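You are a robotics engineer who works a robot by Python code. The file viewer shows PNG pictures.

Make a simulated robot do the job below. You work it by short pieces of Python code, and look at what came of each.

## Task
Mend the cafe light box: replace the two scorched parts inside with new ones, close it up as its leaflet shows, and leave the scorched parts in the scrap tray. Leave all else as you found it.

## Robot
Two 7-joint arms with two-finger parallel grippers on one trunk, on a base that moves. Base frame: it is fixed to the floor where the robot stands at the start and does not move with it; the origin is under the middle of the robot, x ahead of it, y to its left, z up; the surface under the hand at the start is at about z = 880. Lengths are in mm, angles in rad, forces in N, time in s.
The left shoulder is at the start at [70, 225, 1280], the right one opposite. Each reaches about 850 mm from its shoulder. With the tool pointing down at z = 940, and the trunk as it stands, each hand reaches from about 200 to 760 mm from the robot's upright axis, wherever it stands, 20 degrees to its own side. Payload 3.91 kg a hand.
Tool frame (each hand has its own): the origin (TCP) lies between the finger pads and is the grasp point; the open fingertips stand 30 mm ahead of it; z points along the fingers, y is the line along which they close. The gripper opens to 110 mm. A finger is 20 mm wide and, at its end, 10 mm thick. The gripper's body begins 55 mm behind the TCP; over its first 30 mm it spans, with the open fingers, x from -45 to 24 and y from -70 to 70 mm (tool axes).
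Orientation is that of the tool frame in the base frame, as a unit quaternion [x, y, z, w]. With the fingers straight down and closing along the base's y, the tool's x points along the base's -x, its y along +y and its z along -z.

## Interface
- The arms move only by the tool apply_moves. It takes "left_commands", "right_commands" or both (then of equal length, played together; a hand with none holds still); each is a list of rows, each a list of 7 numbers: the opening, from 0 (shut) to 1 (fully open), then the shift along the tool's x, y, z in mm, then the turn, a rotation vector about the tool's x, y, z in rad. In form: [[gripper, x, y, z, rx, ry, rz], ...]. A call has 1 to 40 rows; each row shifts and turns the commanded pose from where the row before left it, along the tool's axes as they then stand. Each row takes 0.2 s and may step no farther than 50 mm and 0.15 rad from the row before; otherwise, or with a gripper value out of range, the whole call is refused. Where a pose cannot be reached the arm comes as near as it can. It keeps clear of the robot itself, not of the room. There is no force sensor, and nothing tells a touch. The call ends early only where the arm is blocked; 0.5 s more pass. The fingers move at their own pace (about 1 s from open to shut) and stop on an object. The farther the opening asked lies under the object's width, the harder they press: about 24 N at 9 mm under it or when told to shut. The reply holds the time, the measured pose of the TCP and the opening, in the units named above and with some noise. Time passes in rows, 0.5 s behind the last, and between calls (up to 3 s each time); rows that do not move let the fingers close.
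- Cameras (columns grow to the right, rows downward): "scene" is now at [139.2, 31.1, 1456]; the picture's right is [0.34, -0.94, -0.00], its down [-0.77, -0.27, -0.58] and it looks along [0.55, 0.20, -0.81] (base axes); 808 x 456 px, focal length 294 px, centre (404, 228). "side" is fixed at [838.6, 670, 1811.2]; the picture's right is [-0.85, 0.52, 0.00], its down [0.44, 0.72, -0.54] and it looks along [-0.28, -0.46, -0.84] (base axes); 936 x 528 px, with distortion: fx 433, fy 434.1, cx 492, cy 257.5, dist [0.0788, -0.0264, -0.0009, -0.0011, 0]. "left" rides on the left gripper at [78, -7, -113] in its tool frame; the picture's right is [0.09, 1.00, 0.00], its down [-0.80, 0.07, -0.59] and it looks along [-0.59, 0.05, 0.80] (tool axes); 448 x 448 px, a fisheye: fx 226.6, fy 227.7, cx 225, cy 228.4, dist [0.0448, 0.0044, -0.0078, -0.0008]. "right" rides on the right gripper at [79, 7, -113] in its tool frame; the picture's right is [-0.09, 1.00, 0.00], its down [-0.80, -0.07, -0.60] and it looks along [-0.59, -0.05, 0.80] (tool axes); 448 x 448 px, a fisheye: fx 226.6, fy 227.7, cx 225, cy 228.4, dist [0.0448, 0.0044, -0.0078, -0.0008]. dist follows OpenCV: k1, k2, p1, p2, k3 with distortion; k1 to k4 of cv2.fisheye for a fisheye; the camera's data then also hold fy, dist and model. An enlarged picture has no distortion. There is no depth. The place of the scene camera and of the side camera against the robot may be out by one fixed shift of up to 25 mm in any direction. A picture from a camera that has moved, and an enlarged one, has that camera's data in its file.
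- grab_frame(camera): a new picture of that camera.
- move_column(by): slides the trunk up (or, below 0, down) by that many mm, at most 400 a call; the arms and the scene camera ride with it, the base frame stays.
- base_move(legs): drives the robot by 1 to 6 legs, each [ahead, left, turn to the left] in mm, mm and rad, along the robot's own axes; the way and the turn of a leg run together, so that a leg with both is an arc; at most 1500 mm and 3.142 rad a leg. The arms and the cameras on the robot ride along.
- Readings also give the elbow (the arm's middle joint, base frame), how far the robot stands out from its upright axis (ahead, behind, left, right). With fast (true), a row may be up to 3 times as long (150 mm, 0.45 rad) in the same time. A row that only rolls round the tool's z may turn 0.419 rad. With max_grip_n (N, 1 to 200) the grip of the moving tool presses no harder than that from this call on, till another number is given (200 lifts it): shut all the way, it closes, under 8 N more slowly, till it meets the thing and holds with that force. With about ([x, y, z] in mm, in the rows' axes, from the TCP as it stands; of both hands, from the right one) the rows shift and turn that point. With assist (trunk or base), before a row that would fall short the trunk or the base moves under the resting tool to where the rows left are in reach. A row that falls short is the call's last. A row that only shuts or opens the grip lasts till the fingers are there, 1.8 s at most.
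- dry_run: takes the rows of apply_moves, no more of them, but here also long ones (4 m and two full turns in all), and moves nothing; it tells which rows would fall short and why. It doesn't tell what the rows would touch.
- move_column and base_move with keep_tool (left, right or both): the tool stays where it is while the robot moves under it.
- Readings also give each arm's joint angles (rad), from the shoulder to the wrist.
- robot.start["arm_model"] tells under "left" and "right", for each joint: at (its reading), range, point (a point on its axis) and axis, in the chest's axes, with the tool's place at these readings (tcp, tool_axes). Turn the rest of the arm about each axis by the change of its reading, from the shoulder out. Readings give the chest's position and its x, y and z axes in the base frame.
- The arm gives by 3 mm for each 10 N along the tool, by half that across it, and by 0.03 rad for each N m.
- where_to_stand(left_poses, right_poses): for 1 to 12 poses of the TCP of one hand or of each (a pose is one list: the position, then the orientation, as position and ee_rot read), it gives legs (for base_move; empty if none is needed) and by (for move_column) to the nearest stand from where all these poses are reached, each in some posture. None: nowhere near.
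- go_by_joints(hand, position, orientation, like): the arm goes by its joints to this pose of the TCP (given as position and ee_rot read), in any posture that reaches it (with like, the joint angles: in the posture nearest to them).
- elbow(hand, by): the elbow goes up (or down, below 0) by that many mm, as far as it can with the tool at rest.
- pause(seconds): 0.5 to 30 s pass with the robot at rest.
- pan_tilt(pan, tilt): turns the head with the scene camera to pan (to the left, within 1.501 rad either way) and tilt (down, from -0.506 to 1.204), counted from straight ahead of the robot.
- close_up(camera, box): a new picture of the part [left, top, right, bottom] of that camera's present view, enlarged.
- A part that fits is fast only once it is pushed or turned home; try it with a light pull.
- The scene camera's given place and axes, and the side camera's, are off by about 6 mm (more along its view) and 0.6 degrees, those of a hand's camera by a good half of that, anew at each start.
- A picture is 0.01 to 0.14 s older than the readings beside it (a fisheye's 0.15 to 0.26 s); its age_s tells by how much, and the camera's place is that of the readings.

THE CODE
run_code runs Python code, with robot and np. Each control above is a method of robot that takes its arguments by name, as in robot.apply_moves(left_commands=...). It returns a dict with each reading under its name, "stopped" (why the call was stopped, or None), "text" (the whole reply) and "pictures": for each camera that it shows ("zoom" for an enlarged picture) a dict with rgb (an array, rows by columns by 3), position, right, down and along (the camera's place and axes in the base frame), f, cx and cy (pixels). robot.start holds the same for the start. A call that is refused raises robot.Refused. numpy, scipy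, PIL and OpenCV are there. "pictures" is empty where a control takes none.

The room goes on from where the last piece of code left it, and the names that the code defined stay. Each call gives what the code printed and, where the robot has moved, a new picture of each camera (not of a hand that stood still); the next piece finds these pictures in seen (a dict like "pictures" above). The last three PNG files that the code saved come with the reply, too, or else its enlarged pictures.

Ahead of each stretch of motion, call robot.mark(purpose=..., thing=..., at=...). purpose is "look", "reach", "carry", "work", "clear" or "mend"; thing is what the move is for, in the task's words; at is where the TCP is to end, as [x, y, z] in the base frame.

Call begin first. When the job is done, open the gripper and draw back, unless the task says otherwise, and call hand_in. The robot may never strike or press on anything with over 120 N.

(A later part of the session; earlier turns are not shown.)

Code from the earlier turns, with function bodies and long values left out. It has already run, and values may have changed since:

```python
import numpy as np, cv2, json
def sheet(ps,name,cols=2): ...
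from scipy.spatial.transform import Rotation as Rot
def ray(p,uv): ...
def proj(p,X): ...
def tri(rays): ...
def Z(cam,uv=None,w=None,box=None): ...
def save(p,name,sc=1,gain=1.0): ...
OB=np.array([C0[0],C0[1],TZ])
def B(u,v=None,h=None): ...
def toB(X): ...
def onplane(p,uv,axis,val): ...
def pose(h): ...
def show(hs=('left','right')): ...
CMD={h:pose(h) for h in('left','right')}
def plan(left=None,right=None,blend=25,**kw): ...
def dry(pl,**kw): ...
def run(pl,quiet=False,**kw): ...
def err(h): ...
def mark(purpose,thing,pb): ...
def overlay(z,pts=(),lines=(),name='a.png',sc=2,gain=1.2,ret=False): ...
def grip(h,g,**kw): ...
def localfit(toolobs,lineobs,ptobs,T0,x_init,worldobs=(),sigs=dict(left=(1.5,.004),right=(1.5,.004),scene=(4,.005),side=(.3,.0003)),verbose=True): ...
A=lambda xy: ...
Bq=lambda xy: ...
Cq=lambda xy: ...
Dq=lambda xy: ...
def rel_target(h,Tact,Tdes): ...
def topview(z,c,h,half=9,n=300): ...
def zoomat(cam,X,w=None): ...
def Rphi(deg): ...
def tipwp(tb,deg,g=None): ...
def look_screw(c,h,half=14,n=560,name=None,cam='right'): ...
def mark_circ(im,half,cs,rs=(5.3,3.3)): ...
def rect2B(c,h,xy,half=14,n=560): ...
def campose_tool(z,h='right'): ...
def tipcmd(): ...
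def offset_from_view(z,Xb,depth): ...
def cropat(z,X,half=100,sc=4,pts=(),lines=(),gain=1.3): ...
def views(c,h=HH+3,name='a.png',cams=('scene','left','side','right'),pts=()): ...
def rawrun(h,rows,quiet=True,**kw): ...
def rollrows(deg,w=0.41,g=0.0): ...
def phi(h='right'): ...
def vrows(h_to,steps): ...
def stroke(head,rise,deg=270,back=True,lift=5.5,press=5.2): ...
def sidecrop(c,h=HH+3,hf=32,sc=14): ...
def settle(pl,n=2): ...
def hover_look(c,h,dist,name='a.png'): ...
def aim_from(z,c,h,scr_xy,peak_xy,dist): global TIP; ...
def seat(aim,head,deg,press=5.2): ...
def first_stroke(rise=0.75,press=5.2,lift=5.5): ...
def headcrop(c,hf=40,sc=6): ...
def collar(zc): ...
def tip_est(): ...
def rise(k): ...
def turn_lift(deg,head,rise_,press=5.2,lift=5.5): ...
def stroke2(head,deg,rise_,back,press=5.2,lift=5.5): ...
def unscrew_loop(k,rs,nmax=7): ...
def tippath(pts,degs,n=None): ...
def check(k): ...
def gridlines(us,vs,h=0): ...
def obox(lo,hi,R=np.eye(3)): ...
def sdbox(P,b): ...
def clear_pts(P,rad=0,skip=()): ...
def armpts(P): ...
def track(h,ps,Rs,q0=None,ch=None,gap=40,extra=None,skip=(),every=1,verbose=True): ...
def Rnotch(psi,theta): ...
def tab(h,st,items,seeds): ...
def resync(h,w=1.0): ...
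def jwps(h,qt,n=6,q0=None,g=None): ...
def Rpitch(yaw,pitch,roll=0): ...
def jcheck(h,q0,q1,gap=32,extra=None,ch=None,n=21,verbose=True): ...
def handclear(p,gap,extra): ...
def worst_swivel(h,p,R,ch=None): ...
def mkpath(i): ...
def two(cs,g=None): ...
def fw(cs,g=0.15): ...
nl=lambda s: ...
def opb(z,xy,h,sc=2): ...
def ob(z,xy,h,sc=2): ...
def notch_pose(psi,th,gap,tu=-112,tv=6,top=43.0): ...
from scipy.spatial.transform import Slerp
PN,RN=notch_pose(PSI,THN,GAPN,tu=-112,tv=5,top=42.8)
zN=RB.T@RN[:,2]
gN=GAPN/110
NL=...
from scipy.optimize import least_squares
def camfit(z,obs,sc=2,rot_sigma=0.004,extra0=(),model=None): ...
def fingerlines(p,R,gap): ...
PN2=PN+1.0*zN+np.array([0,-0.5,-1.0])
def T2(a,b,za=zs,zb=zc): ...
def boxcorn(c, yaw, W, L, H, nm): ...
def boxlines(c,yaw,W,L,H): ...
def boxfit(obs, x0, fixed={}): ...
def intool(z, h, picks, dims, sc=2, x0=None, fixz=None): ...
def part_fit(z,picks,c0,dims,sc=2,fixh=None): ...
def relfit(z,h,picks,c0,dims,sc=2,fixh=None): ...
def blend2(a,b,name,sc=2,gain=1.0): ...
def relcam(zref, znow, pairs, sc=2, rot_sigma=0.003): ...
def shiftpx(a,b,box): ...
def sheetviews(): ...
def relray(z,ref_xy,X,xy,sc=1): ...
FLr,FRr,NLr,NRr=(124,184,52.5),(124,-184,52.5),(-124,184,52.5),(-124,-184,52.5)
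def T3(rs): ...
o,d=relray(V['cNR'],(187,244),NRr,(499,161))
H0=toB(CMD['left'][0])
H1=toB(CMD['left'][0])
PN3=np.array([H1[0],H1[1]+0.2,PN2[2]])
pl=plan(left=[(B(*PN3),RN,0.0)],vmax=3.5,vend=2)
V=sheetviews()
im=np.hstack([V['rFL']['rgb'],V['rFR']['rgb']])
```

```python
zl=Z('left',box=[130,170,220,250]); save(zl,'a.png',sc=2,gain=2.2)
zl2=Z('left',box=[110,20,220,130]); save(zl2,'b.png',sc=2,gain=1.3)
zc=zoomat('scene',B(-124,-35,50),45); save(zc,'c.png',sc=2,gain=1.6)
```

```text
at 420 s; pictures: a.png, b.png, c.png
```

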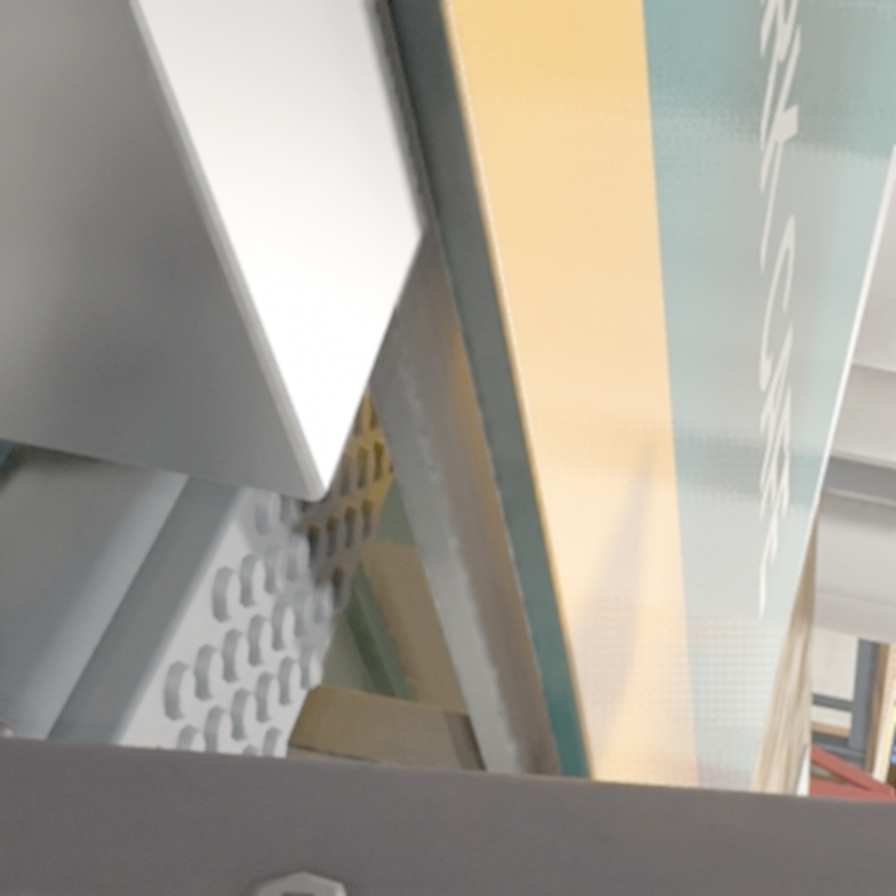

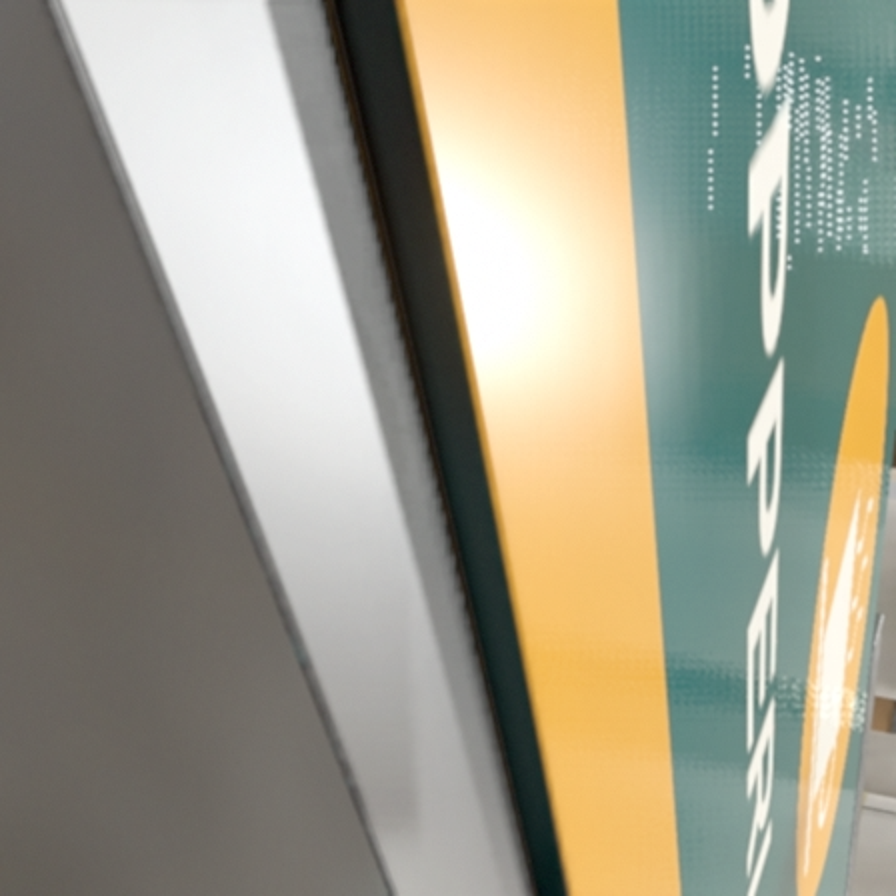

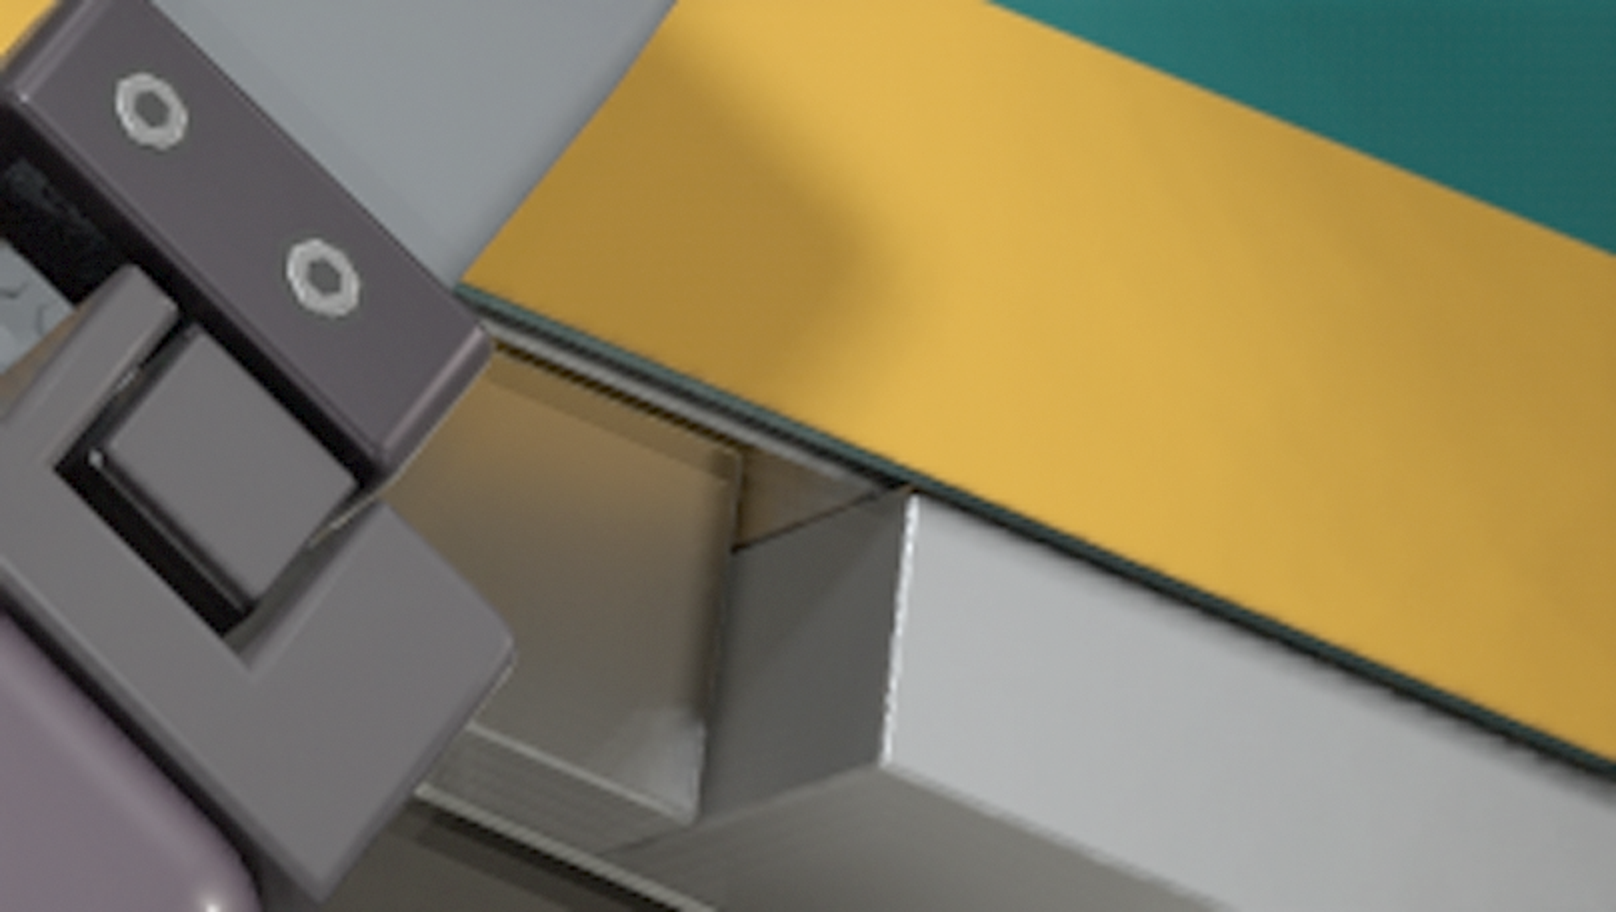

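```python
mark('mend','graphic',PN3-50*zN+[0,-8,12])
PB=PN3-53*zN
W=[(B(*(PN3-50*zN)),RN,gN),(B(*(PB+[0,-8,12])),RN,gN)]
pl=plan(left=W,vmax=16,vend=4,blend=3); settle(pl,1)
print([toB(p).round(1) for p in pl['left']['ps']])
if dry(pl): run(pl)
zl=Z('left',box=[140,130,230,220]); overlay(zl,lines=NL[:3],name='a.png',sc=2,gain=1.8)
zc=zoomat('scene',B(-126,15,52),60); save(zc,'b.png',sc=1.5,gain=1.4)
zs=zoomat('side',B(-128,15,55),50); save(zs,'c.png',sc=1.5,gain=1.3)
```

```text
[array([-126.6,   10.7,   82.3]), array([-139.2,   17.2,   84. ]), array([-151.9,   23.8,   85.8]), array([-159.4,   23.6,   92.9]), array([-160.7,   20.3,   99. ]), array([-160.7,   20.3,   99. ])]
dry 6 rows: every row is in reach
left err (array([-0.5, -0.6,  1.4]), array([ 0.1, -0.6, -8.4]))
left tcp [-161.21   19.73  100.32] z [ 0.88 -0.46 -0.12] x [ 0.46  0.89 -0.06] gap 79.4 q [ 0.07  0.14 -1.7   1.37  1.13 -0.02 -1.17] elbow [-385.  403.  245.]
base [-462.18  151.7 ] 0.054 chest [52.2, 379.8, 1423.8] t 422.0
at 422 s; pictures: scene, left, side, a.png, b.png, c.png
```

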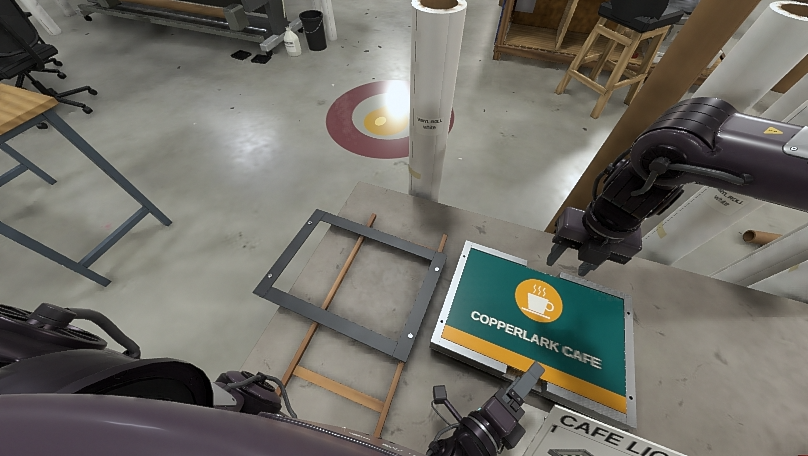

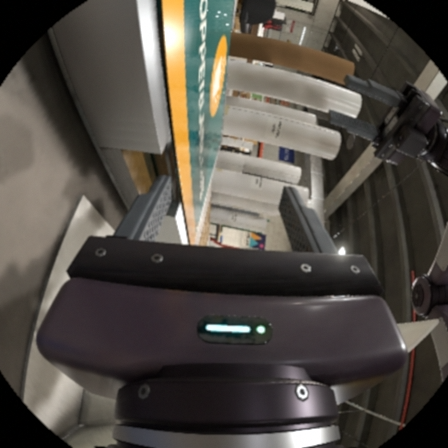

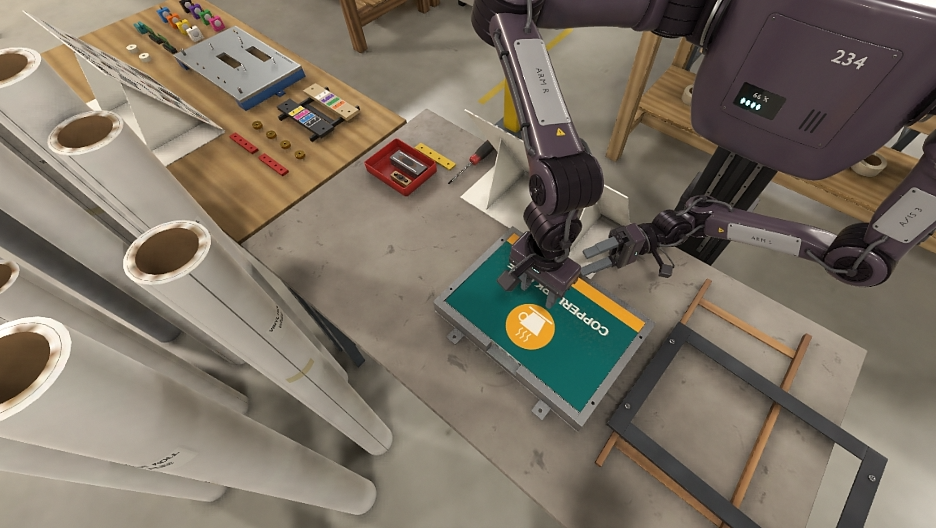

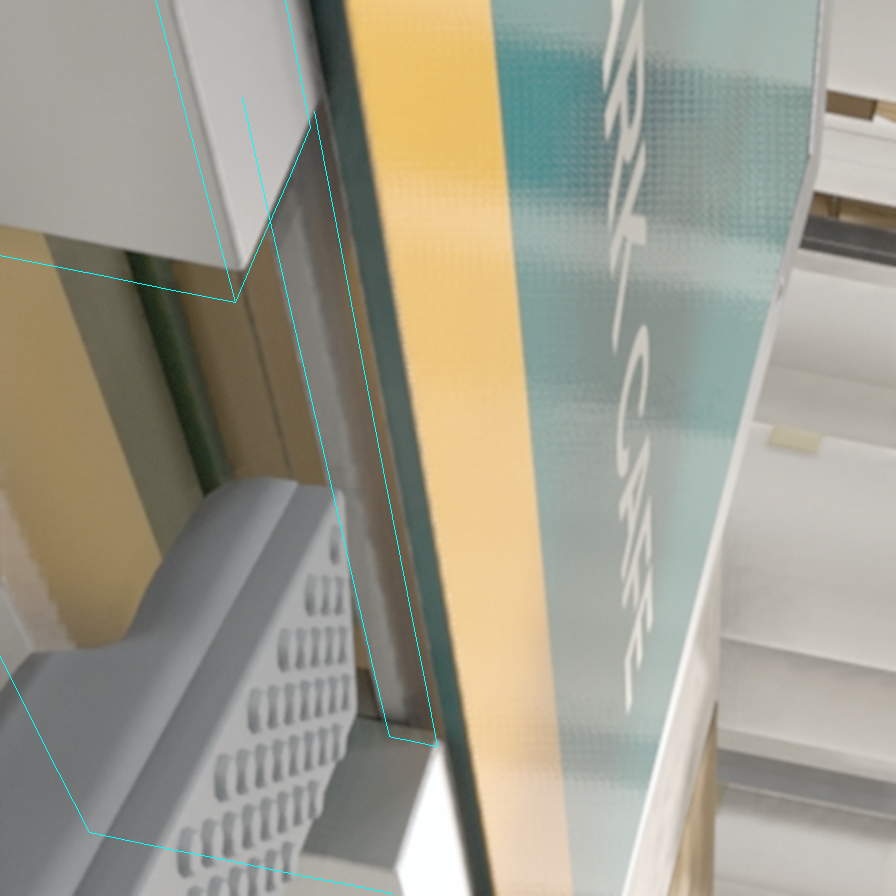

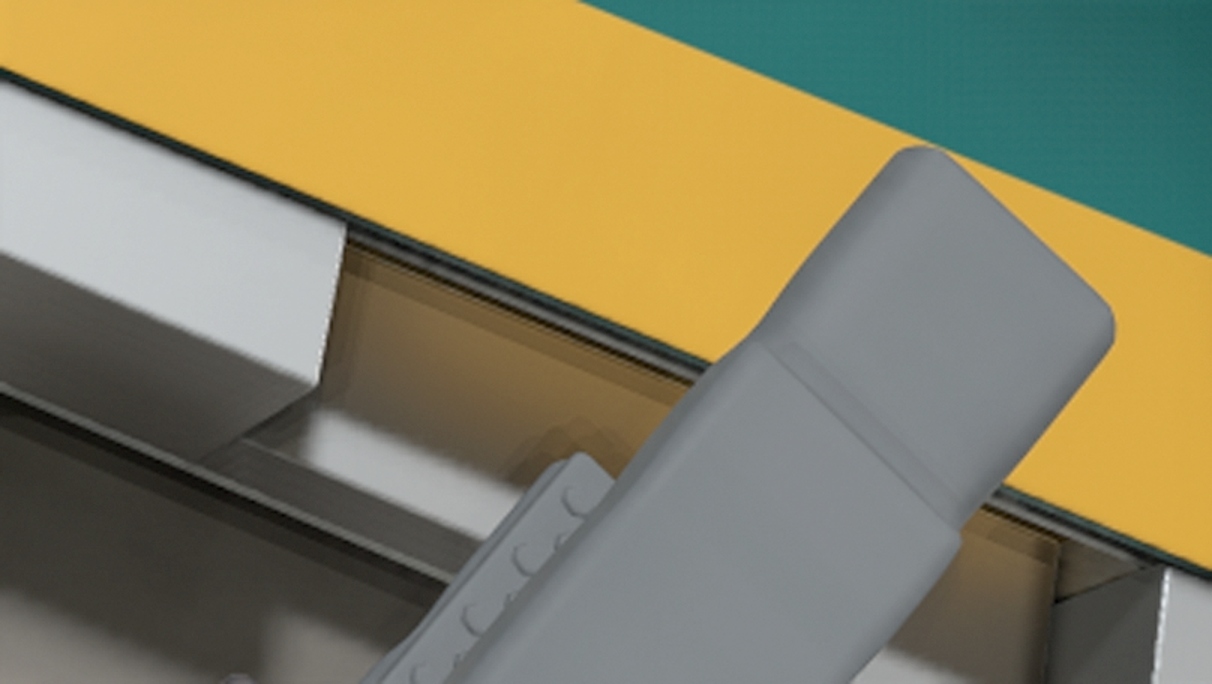

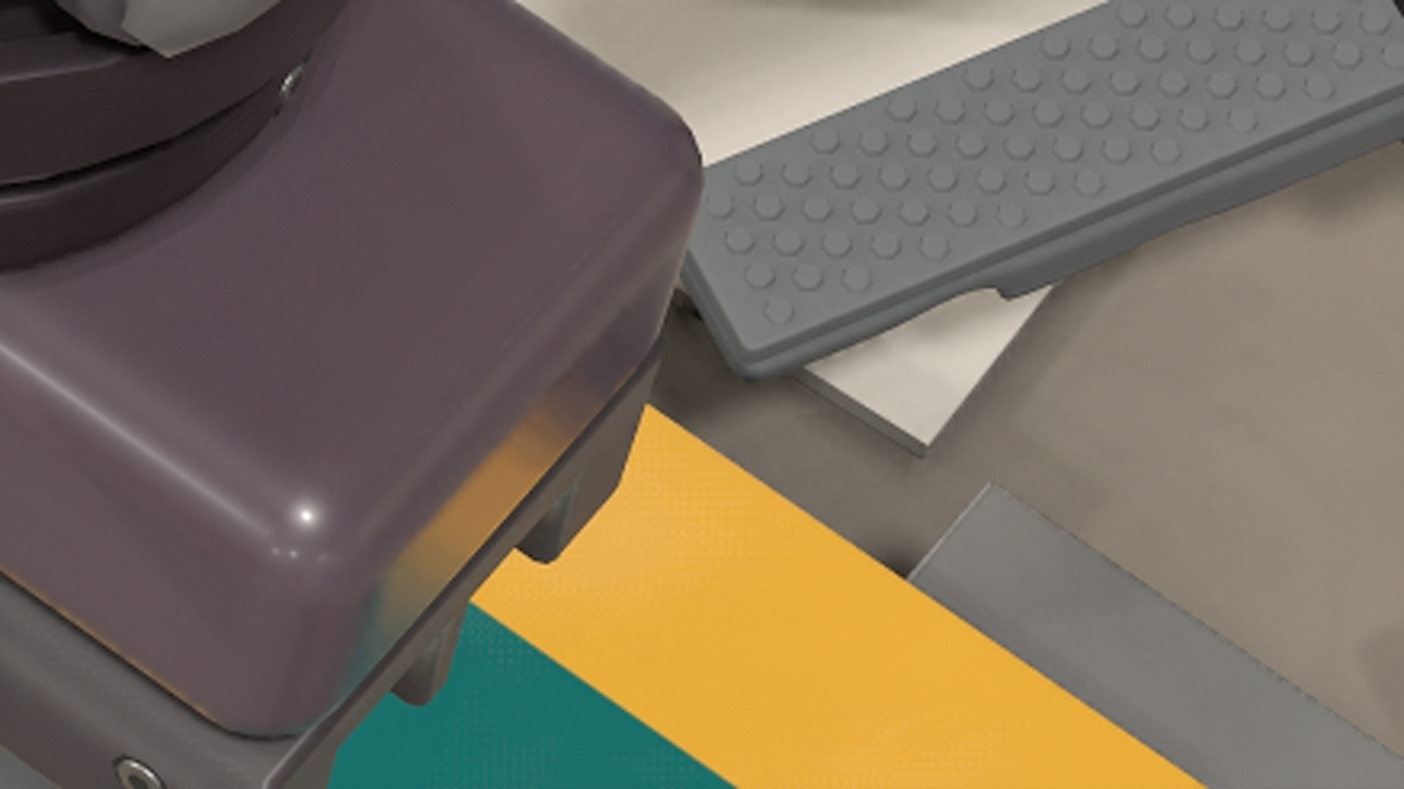

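```python
tipc,e=T3([relray(zc,(318,385),(-140,40,52.5),(582,452),1.5),relray(zs,(991,483),(-140,40,52.5),(752,352),1.5)]); print(tipc,e)
p,R=pose('left'); print('model',toB(p+R@np.array([10,-39.7,30])))
print('graphic edge',[toB(o+d*((OB[2]+55-o[2])/d[2])).round(1) for o,d in [relray(zc,(318,385),(-140,40,52.5),(600,314),1.5),relray(zs,(991,483),(-140,40,52.5),(800,506),1.5)]])
GAPREF=zoomat('right',B(124,100,52),40); save(GAPREF,'a.png',sc=2)
```

```text
[-136.25   14.54   53.69] [0.29 0.29]
model [-135.56   14.81   56.8 ]
graphic edge [array([-123.3,   15.7,   55. ]), array([-124.2,   27.9,   55. ])]
at 422 s; pictures: a.png
```

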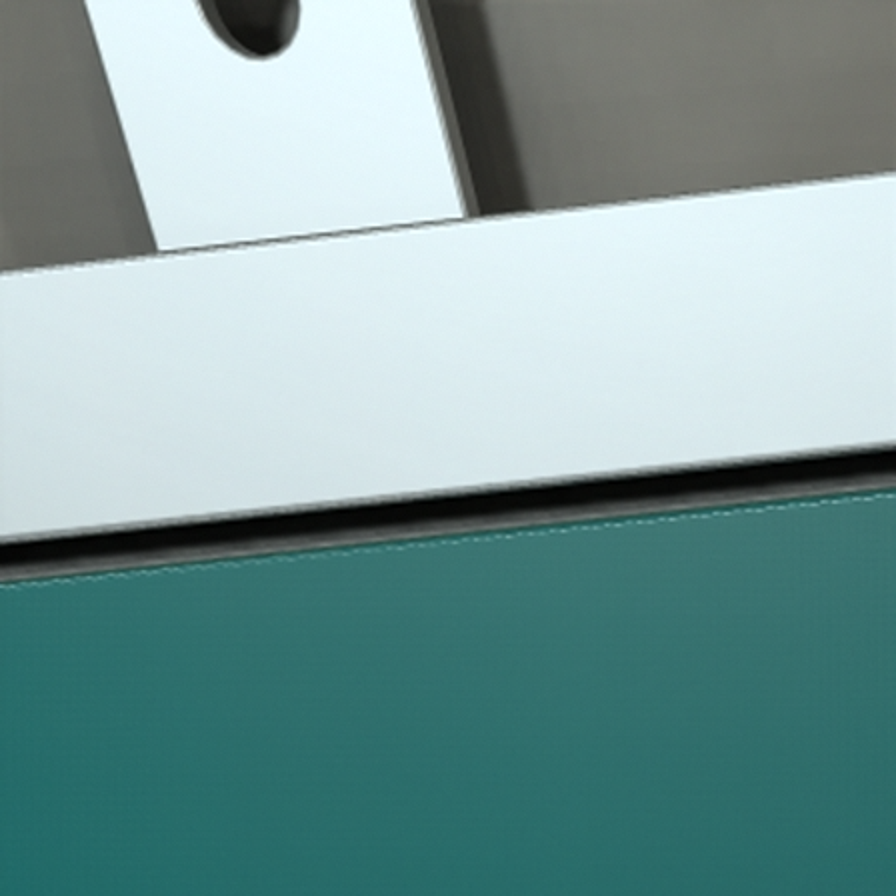

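```python
H0=toB(CMD['left'][0])
pl=plan(left=[(B(*(H0+[6,-1,2.3])),RN,gN),(B(*(H0+[13.8,-1,2.3])),RN,gN)],vmax=4,vend=1.2,blend=2); settle(pl,1); run(pl)
zl=Z('left',box=[140,130,230,220]); save(zl,'a.png',sc=2,gain=1.8)
g2=zoomat('right',B(124,100,52),40); sheet([GAPREF,g2],'b.png')
sheet([zoomat('scene',B(-124,184,52),50),zoomat('scene',B(-124,-184,52),50)],'c.png')
```

```text
left err (array([-1.9,  0.1,  0.1]), array([ 0.1, -0.6, -8.4]))
left tcp [-148.84   19.4   101.32] z [ 0.88 -0.46 -0.12] x [ 0.46  0.89 -0.06] gap 79.8 q [ 0.1   0.14 -1.7   1.37  1.11 -0.04 -1.15] elbow [-376.  405.  246.]
base [-462.18  151.7 ] 0.054 chest [52.0, 379.8, 1423.6] t 423.0
at 423 s; pictures: scene, left, side, a.png, b.png, c.png
```

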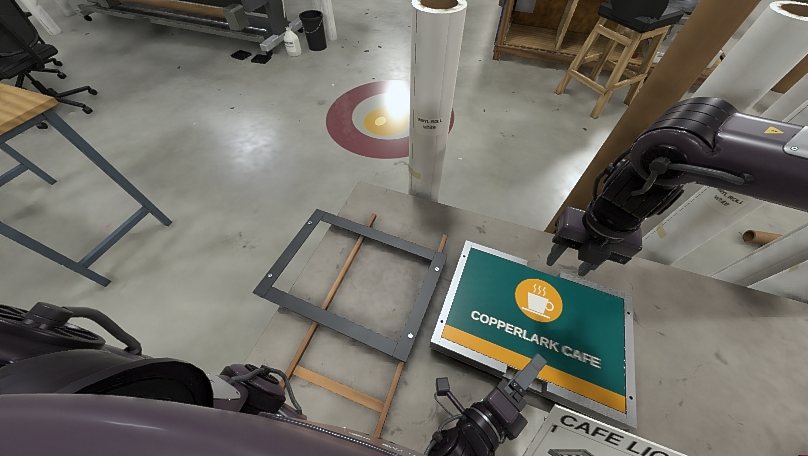

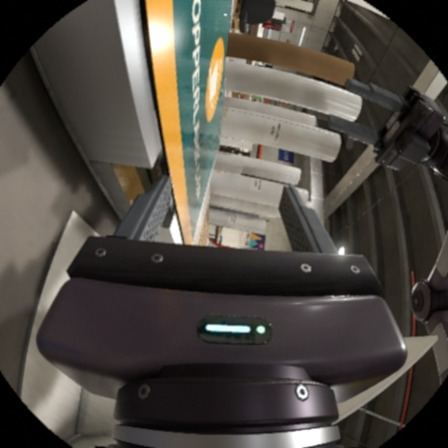

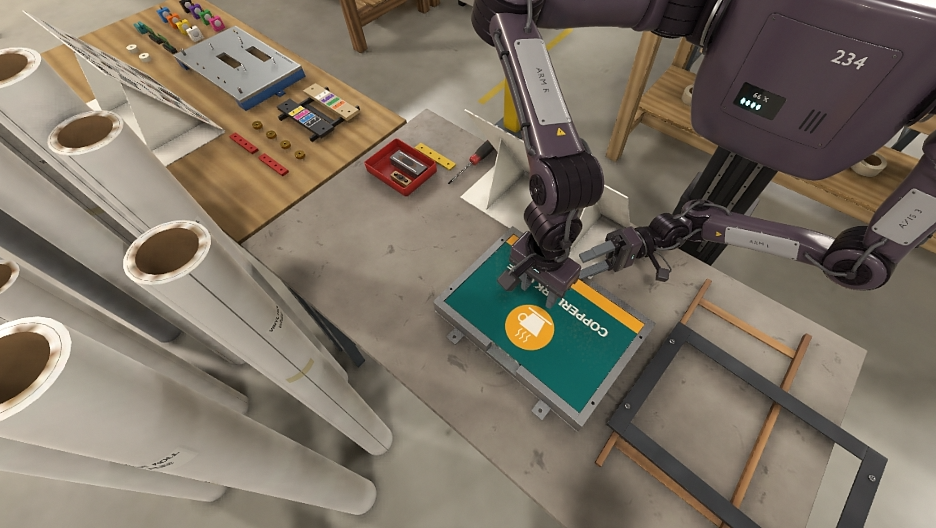

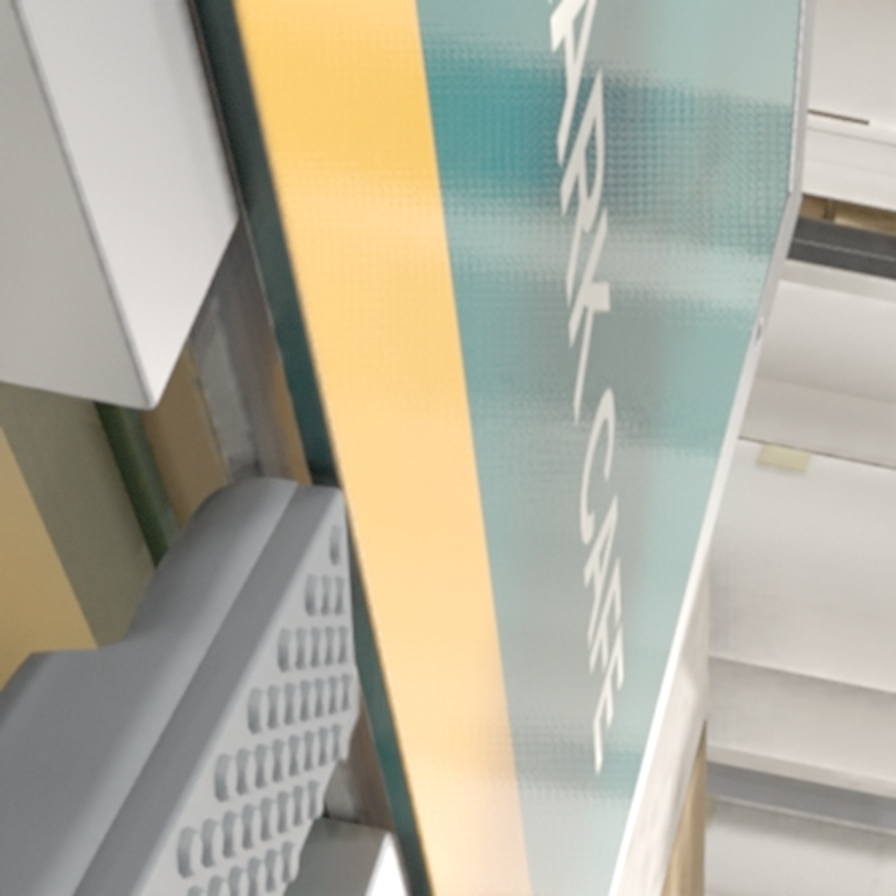

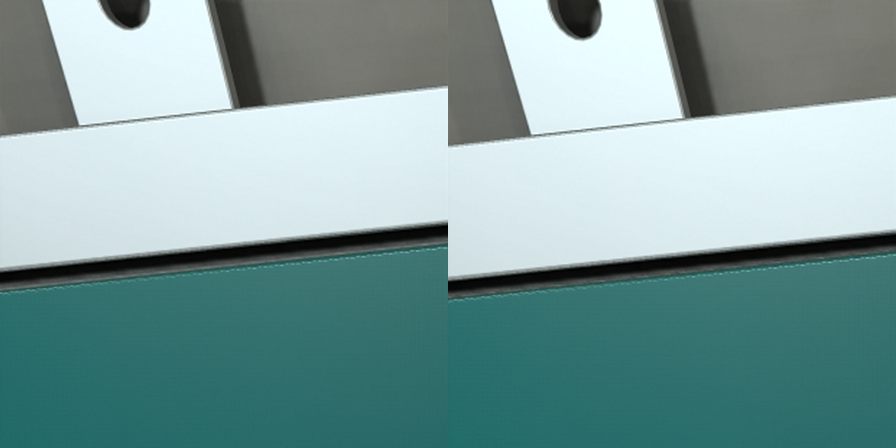

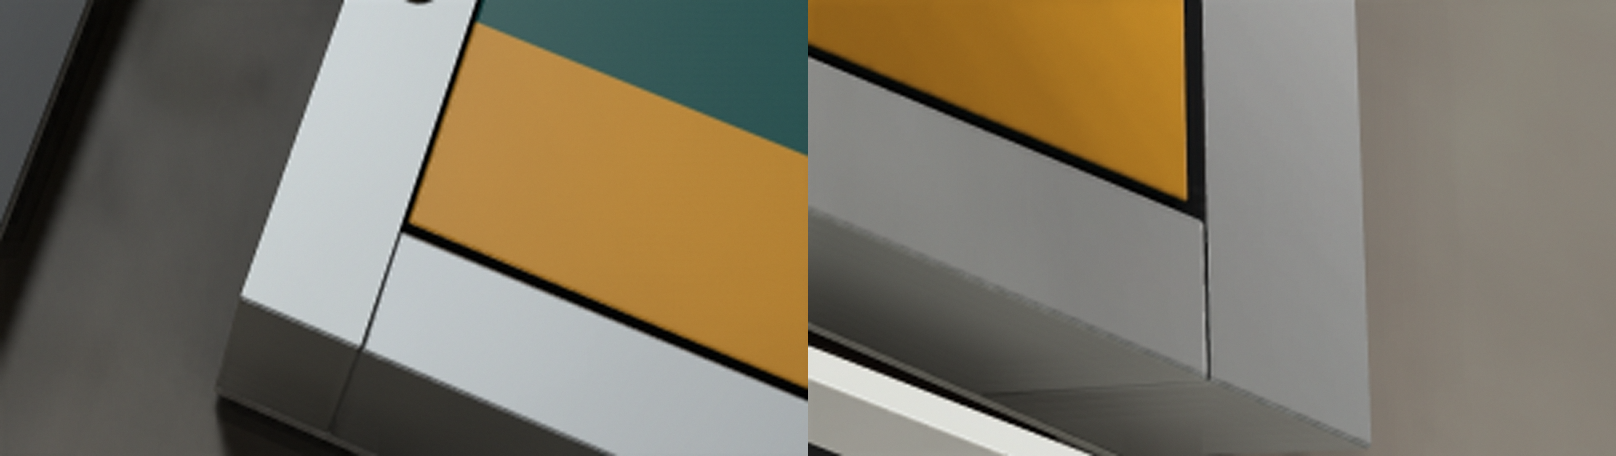

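```python
H1=toB(CMD['left'][0])
pl=plan(left=[(B(*(H1+[1.0,0,0])),RN,gN)],vmax=1.2,vend=1.2); settle(pl,1); run(pl,quiet=True)
g2=zoomat('right',B(124,100,52),40)
mark('clear','graphic',H1+[-34,22,8])
pl=plan(left=[(B(*(H1+[-8,3,0])),RN,gN),(B(*(H1+[-36,26,8])),RN,gN)],vmax=14,vend=6,blend=3); run(pl)
zl=Z('left',box=[130,100,240,220]); save(zl,'a.png',sc=2,gain=1.8)
g3=zoomat('right',B(124,100,52),40); sheet([g2,g3],'b.png')
sheet([zoomat('scene',B(-124,184,52),50),zoomat('scene',B(-124,-184,52),50),zoomat('scene',B(124,184,52),50),zoomat('scene',B(124,-184,52),50)],'c.png')
```

```text
left err (array([-0.4,  2.7,  0.3]), array([-3.6,  0.9, -8.1]))
left tcp [-183.35   47.98  109.52] z [ 0.88 -0.46 -0.12] x [ 0.46  0.89 -0.06] gap 79.7 q [ 0.06  0.24 -1.74  1.5   1.18 -0.02 -1.21] elbow [-392.  434.  250.]
base [-462.18  151.7 ] 0.054 chest [51.8, 380.1, 1423.6] t 424.7
at 425 s; pictures: scene, left, side, a.png, b.png, c.png
```

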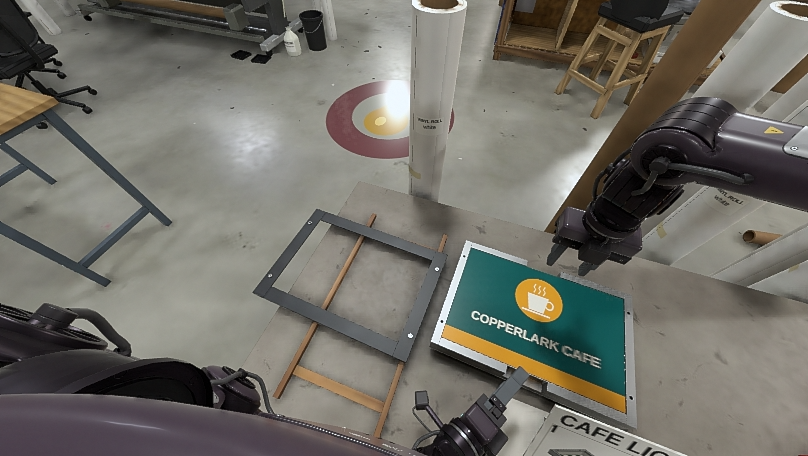

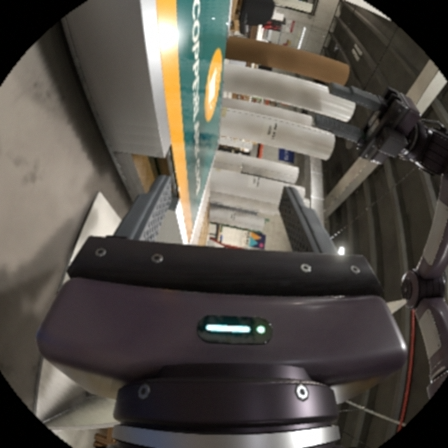

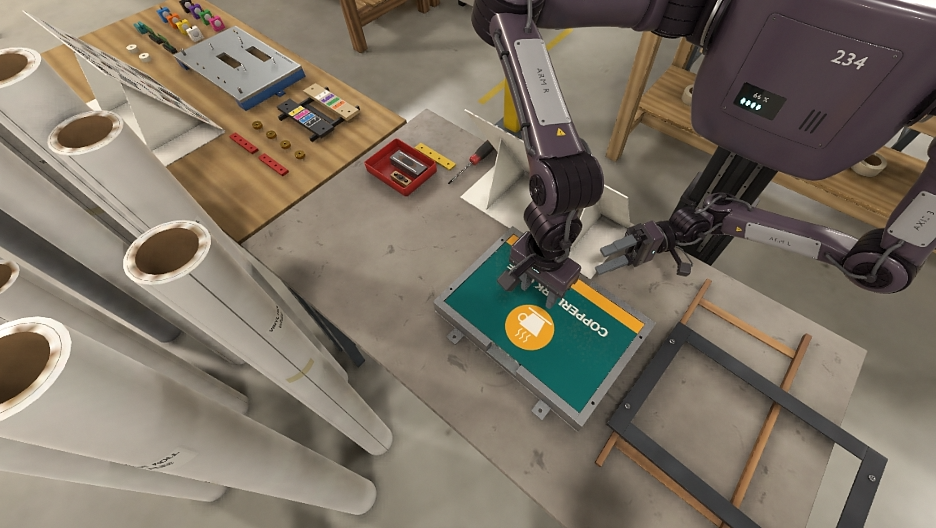

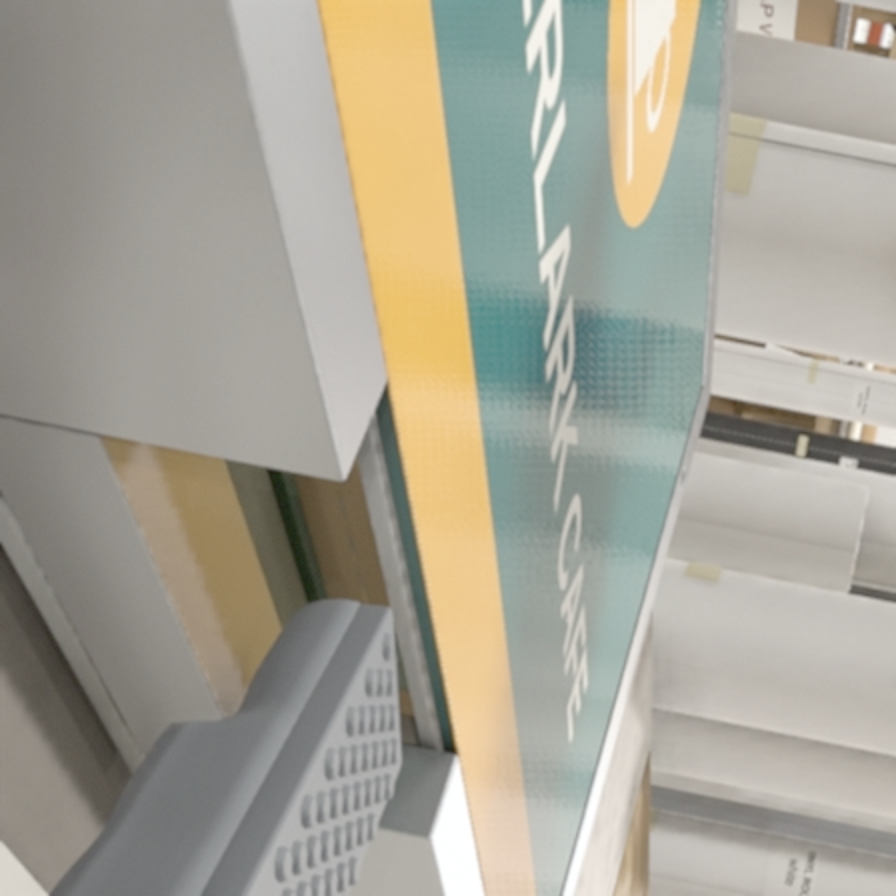

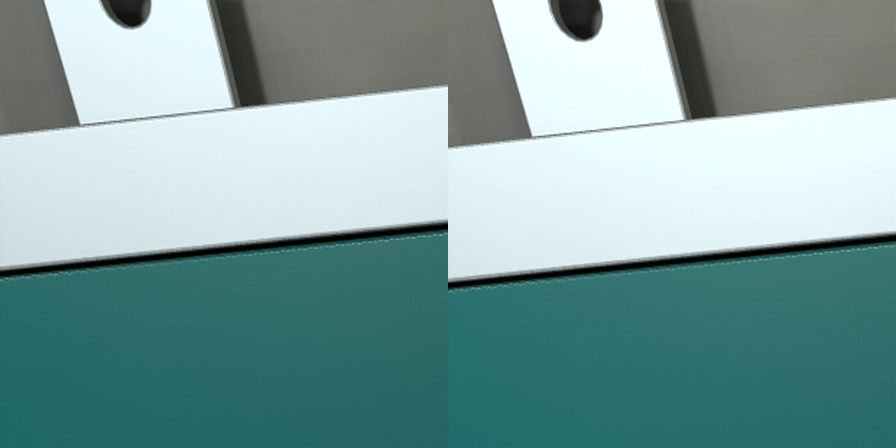

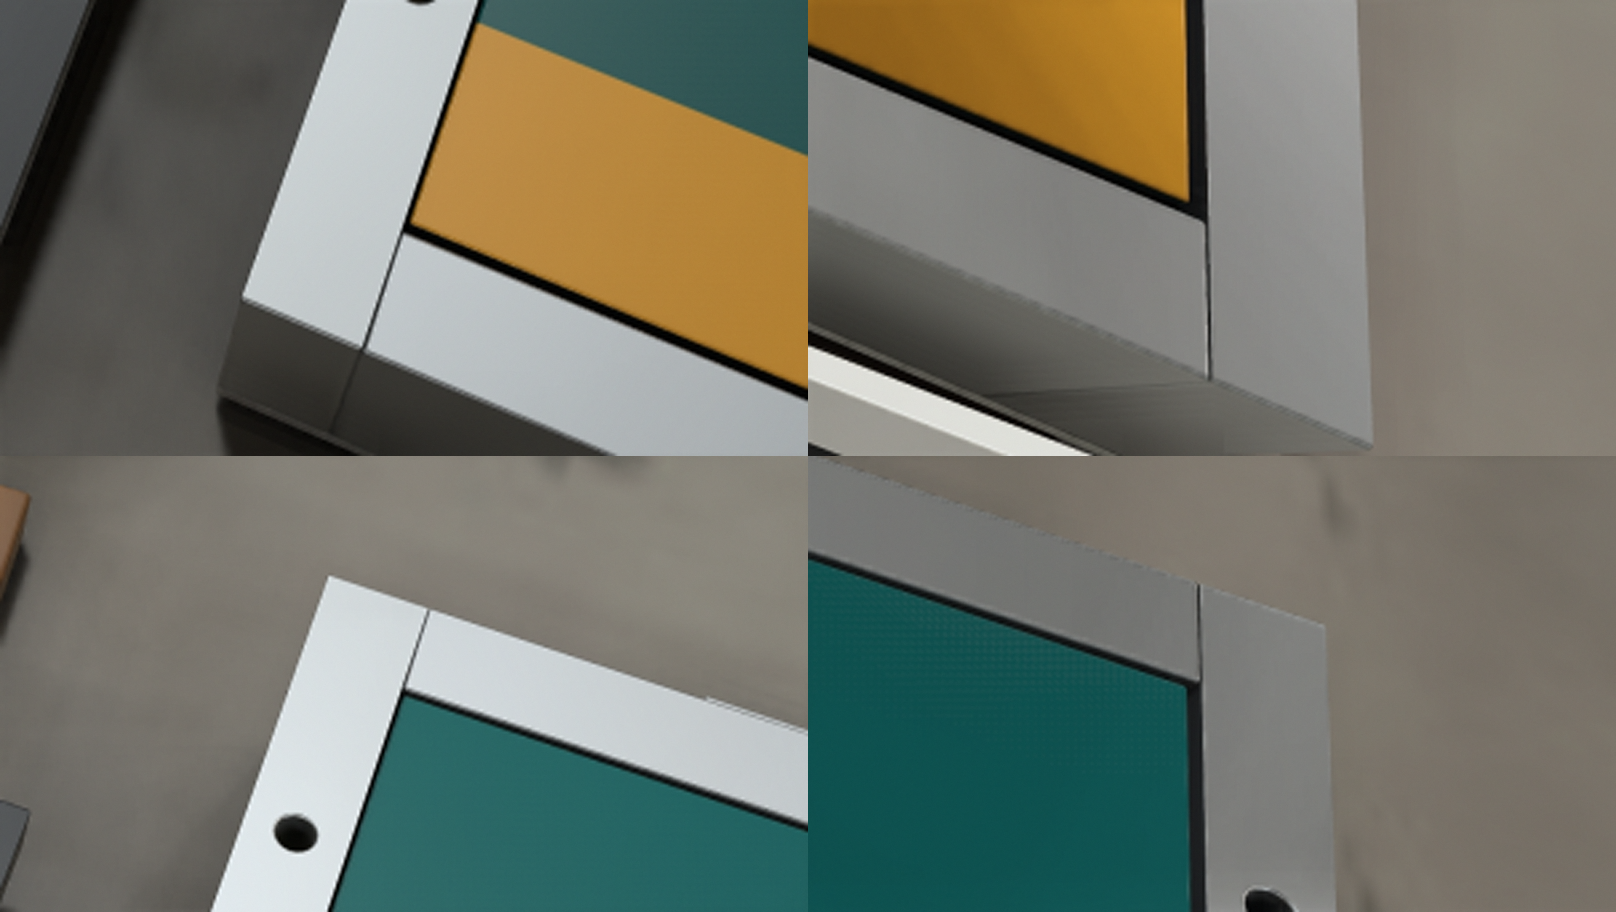

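```python
FC=np.array([-49.,438.]); 
def framelines(c,yaw,h):
    ca,sa=np.cos(yaw),np.sin(yaw)
    k=lambda x,y:B(c[0]+ca*x-sa*y,c[1]+sa*x+ca*y,h)
    return [[k(a*x,b*y) for a,b in [(1,1),(1,-1),(-1,-1),(-1,1),(1,1)]] for x,y in [(144,204.4),(112,172)]]
zf=[zoomat('side',B(FC[0]+a*120,FC[1]+b*188,26),70) for a,b in [(1,-1),(-1,-1),(-1,1)]]
ims=[overlay(z,lines=framelines(FC,0,25.7),sc=1,gain=1.3,ret=True) for z in zf]
print(type(ims[0]))
ims=[np.array(i) for i in ims]
save(np.vstack([np.hstack(ims[:2]),np.hstack([ims[2],ims[2]*0])]),'a.png')
```

```text
<class 'numpy.ndarray'>
at 425 s; pictures: a.png
```

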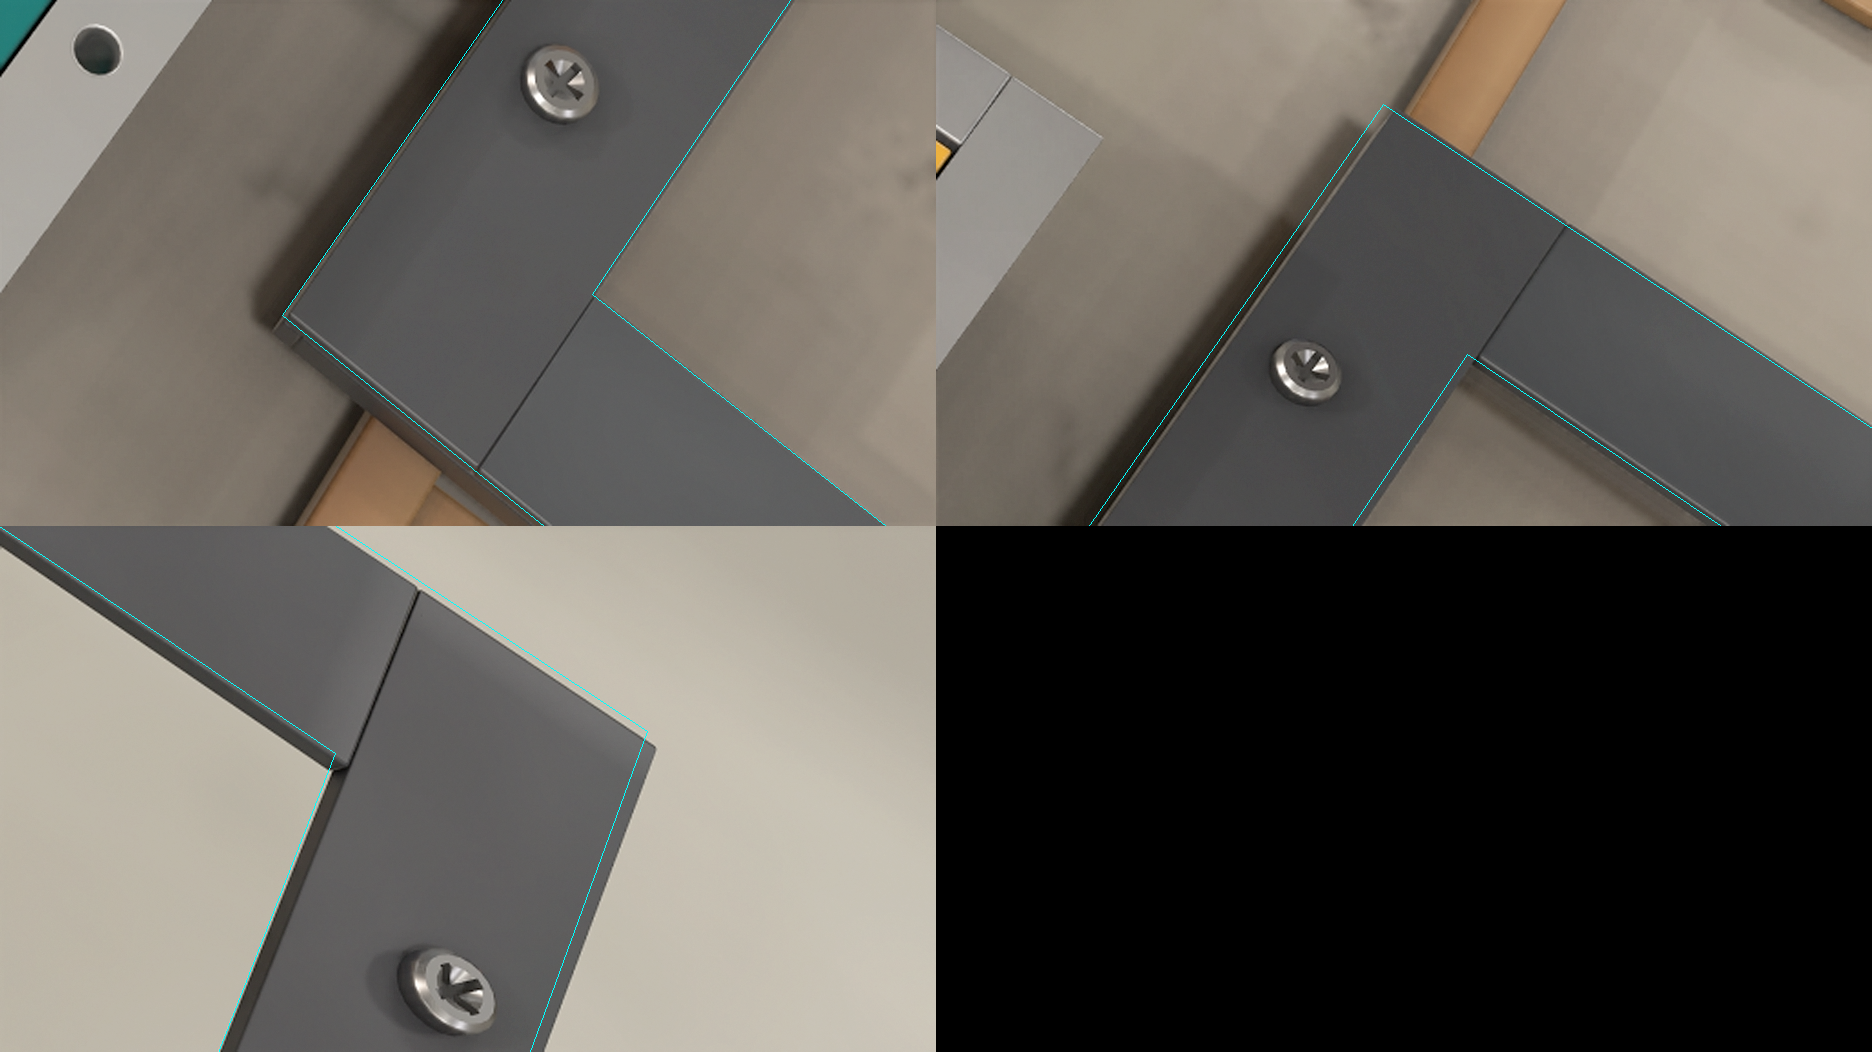

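```python
obs=[(zf[0],(112,-172),(596,296)),(zf[0],(144,-172),(478,469)),(zf[1],(-112,-172),(1479-936,358)),(zf[1],(-144,-172),(1565-936,227)),(zf[2],(-112,172),(349,765-526)),(zf[2],(-144,172),(419,591-526))]
def f(x):
    ca,sa=np.cos(x[2]),np.sin(x[2])
    return np.concatenate([proj(z,B(x[0]+ca*a-sa*b,x[1]+sa*a+ca*b,25.7))[0]-np.array(xy) for z,(a,b),xy in obs])
s=least_squares(f,[-49,438,0]); FP=s.x; print(FP,np.degrees(FP[2]),s.fun.round(1))
FYAW=np.degrees(FP[2]); RF=Rphi(FYAW)
GL=np.array([FP[0]-188.2*np.sin(FP[2]),FP[1]+188.2,54.0]); GR=np.array([FP[0]+188.2*np.sin(FP[2]),FP[1]-188.2,52.0]); print(GL,GR)
sl=Slerp([0,1],Rot.from_matrix([RF,RN]))
WL=[(B(-200,200,172),sl(0.92).as_matrix(),0.6),(B(-110,470,175),sl(0.42).as_matrix(),0.42),(B(*(GL+[0,-3,62])),RF,0.42),(B(*(GL+[0,-1,9])),RF,0.42)]
WR=[(B(-40,225,170),RF,0.42),(B(*(GR+[0,0,60])),RF,0.42),(B(*(GR+[0,0,9])),RF,0.42)]
pl=plan(left=WL,right=WR,blend=28,vmax=42,vend=6); settle(pl,2)
o=track('left',pl['left']['ps'],pl['left']['Rs'],gap=60,every=3,skip=('blue',))
mark('reach','frame',GL)
if dry(pl): run(pl)
zl=Z('left',box=[110,0,340,260]); zr=Z('right',box=[110,0,340,260])
overlay(zl,lines=framelines(FP,FP[2],25.7),name='a.png',sc=2); overlay(zr,lines=framelines(FP,FP[2],25.7),name='b.png',sc=2)
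```

```text
[-48.59 439.14  -0.  ] -0.2695238966859785 [ 1.7 -0.4  1.2  1.4 -1.2  1.2  3.9 -2.2 -3.6  3.9 -1.5 -3.2]
[-47.7  627.34  54.  ] [-49.47 250.94  52.  ]
0 0.0 0.43 [-0.07  0.34 -1.57  1.63  1.03  0.07 -1.32] [-426.  459.  257.] arm (78, 'blue') hand (30, 'box')
3 0.0 0.43 [-0.23  0.78 -1.38  2.08  0.85  0.06 -1.41] [-460.  574.  325.] arm (134, 'rail1') hand (74, 'box')
6 0.0 0.2 [-0.07  1.34 -1.28  2.31  0.56 -0.12 -1.15] [-417.  666.  458.] arm (192, 'rail2') hand (93, 'frame')
9 0.0 0.26 [ 0.13  1.69 -1.07  2.25 -0.   -0.01 -0.86] [-410.  678.  565.] arm (222, 'frame') hand (94, 'frame')
12 0.0 0.53 [ 0.28  1.59 -0.84  1.98 -0.68  0.08 -1.01] [-402.  679.  540.] arm (241, 'frame') hand (84, 'frame')
15 0.0 0.3 [ 0.77  1.3  -1.12  1.58 -1.17 -0.1  -1.37] [-343.  667.  483.] arm (228, 'frame') hand (63, 'frame')
18 0.0 0.42 [ 1.1   1.16 -1.63  1.35 -1.05 -0.07 -1.46] [-293.  652.  481.] arm (175, 'frame') hand (13, 'frame')
21 0.0 0.48 [ 1.18  1.13 -1.78  1.33 -0.98 -0.03 -1.43] [-284.  649.  487.] arm (165, 'frame') hand (4, 'frame')
dry 22 rows: every row is in reach
left err (array([ 2.7, -0.2,  0.5]), array([-2.3, -1.7, -5.2]))
right err (array([ 0.6,  0.1, -1. ]), array([ 2.3,  1.7, -1.2]))
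left tcp [-44.97 626.11  63.52] z [ 0. -0. -1.] x [ 1.   -0.01  0.  ] gap 45.7 q [ 0.96  1.14 -1.46  1.33 -1.07 -0.13 -1.5 ] elbow [-299.  651.  466.]
right tcp [-48.86 251.07  60.02] z [-0.  0. -1.] x [ 1.   -0.01 -0.  ] gap 46.2 q [ 1.34 -0.13 -2.07  1.19 -1.04 -0.05 -0.14] elbow [-99.   2. 469.]
base [-462.18  151.7 ] 0.054 chest [50.8, 384.4, 1423.8] t 430.0
at 430 s; pictures: scene, right, left, side, a.png, b.png
```

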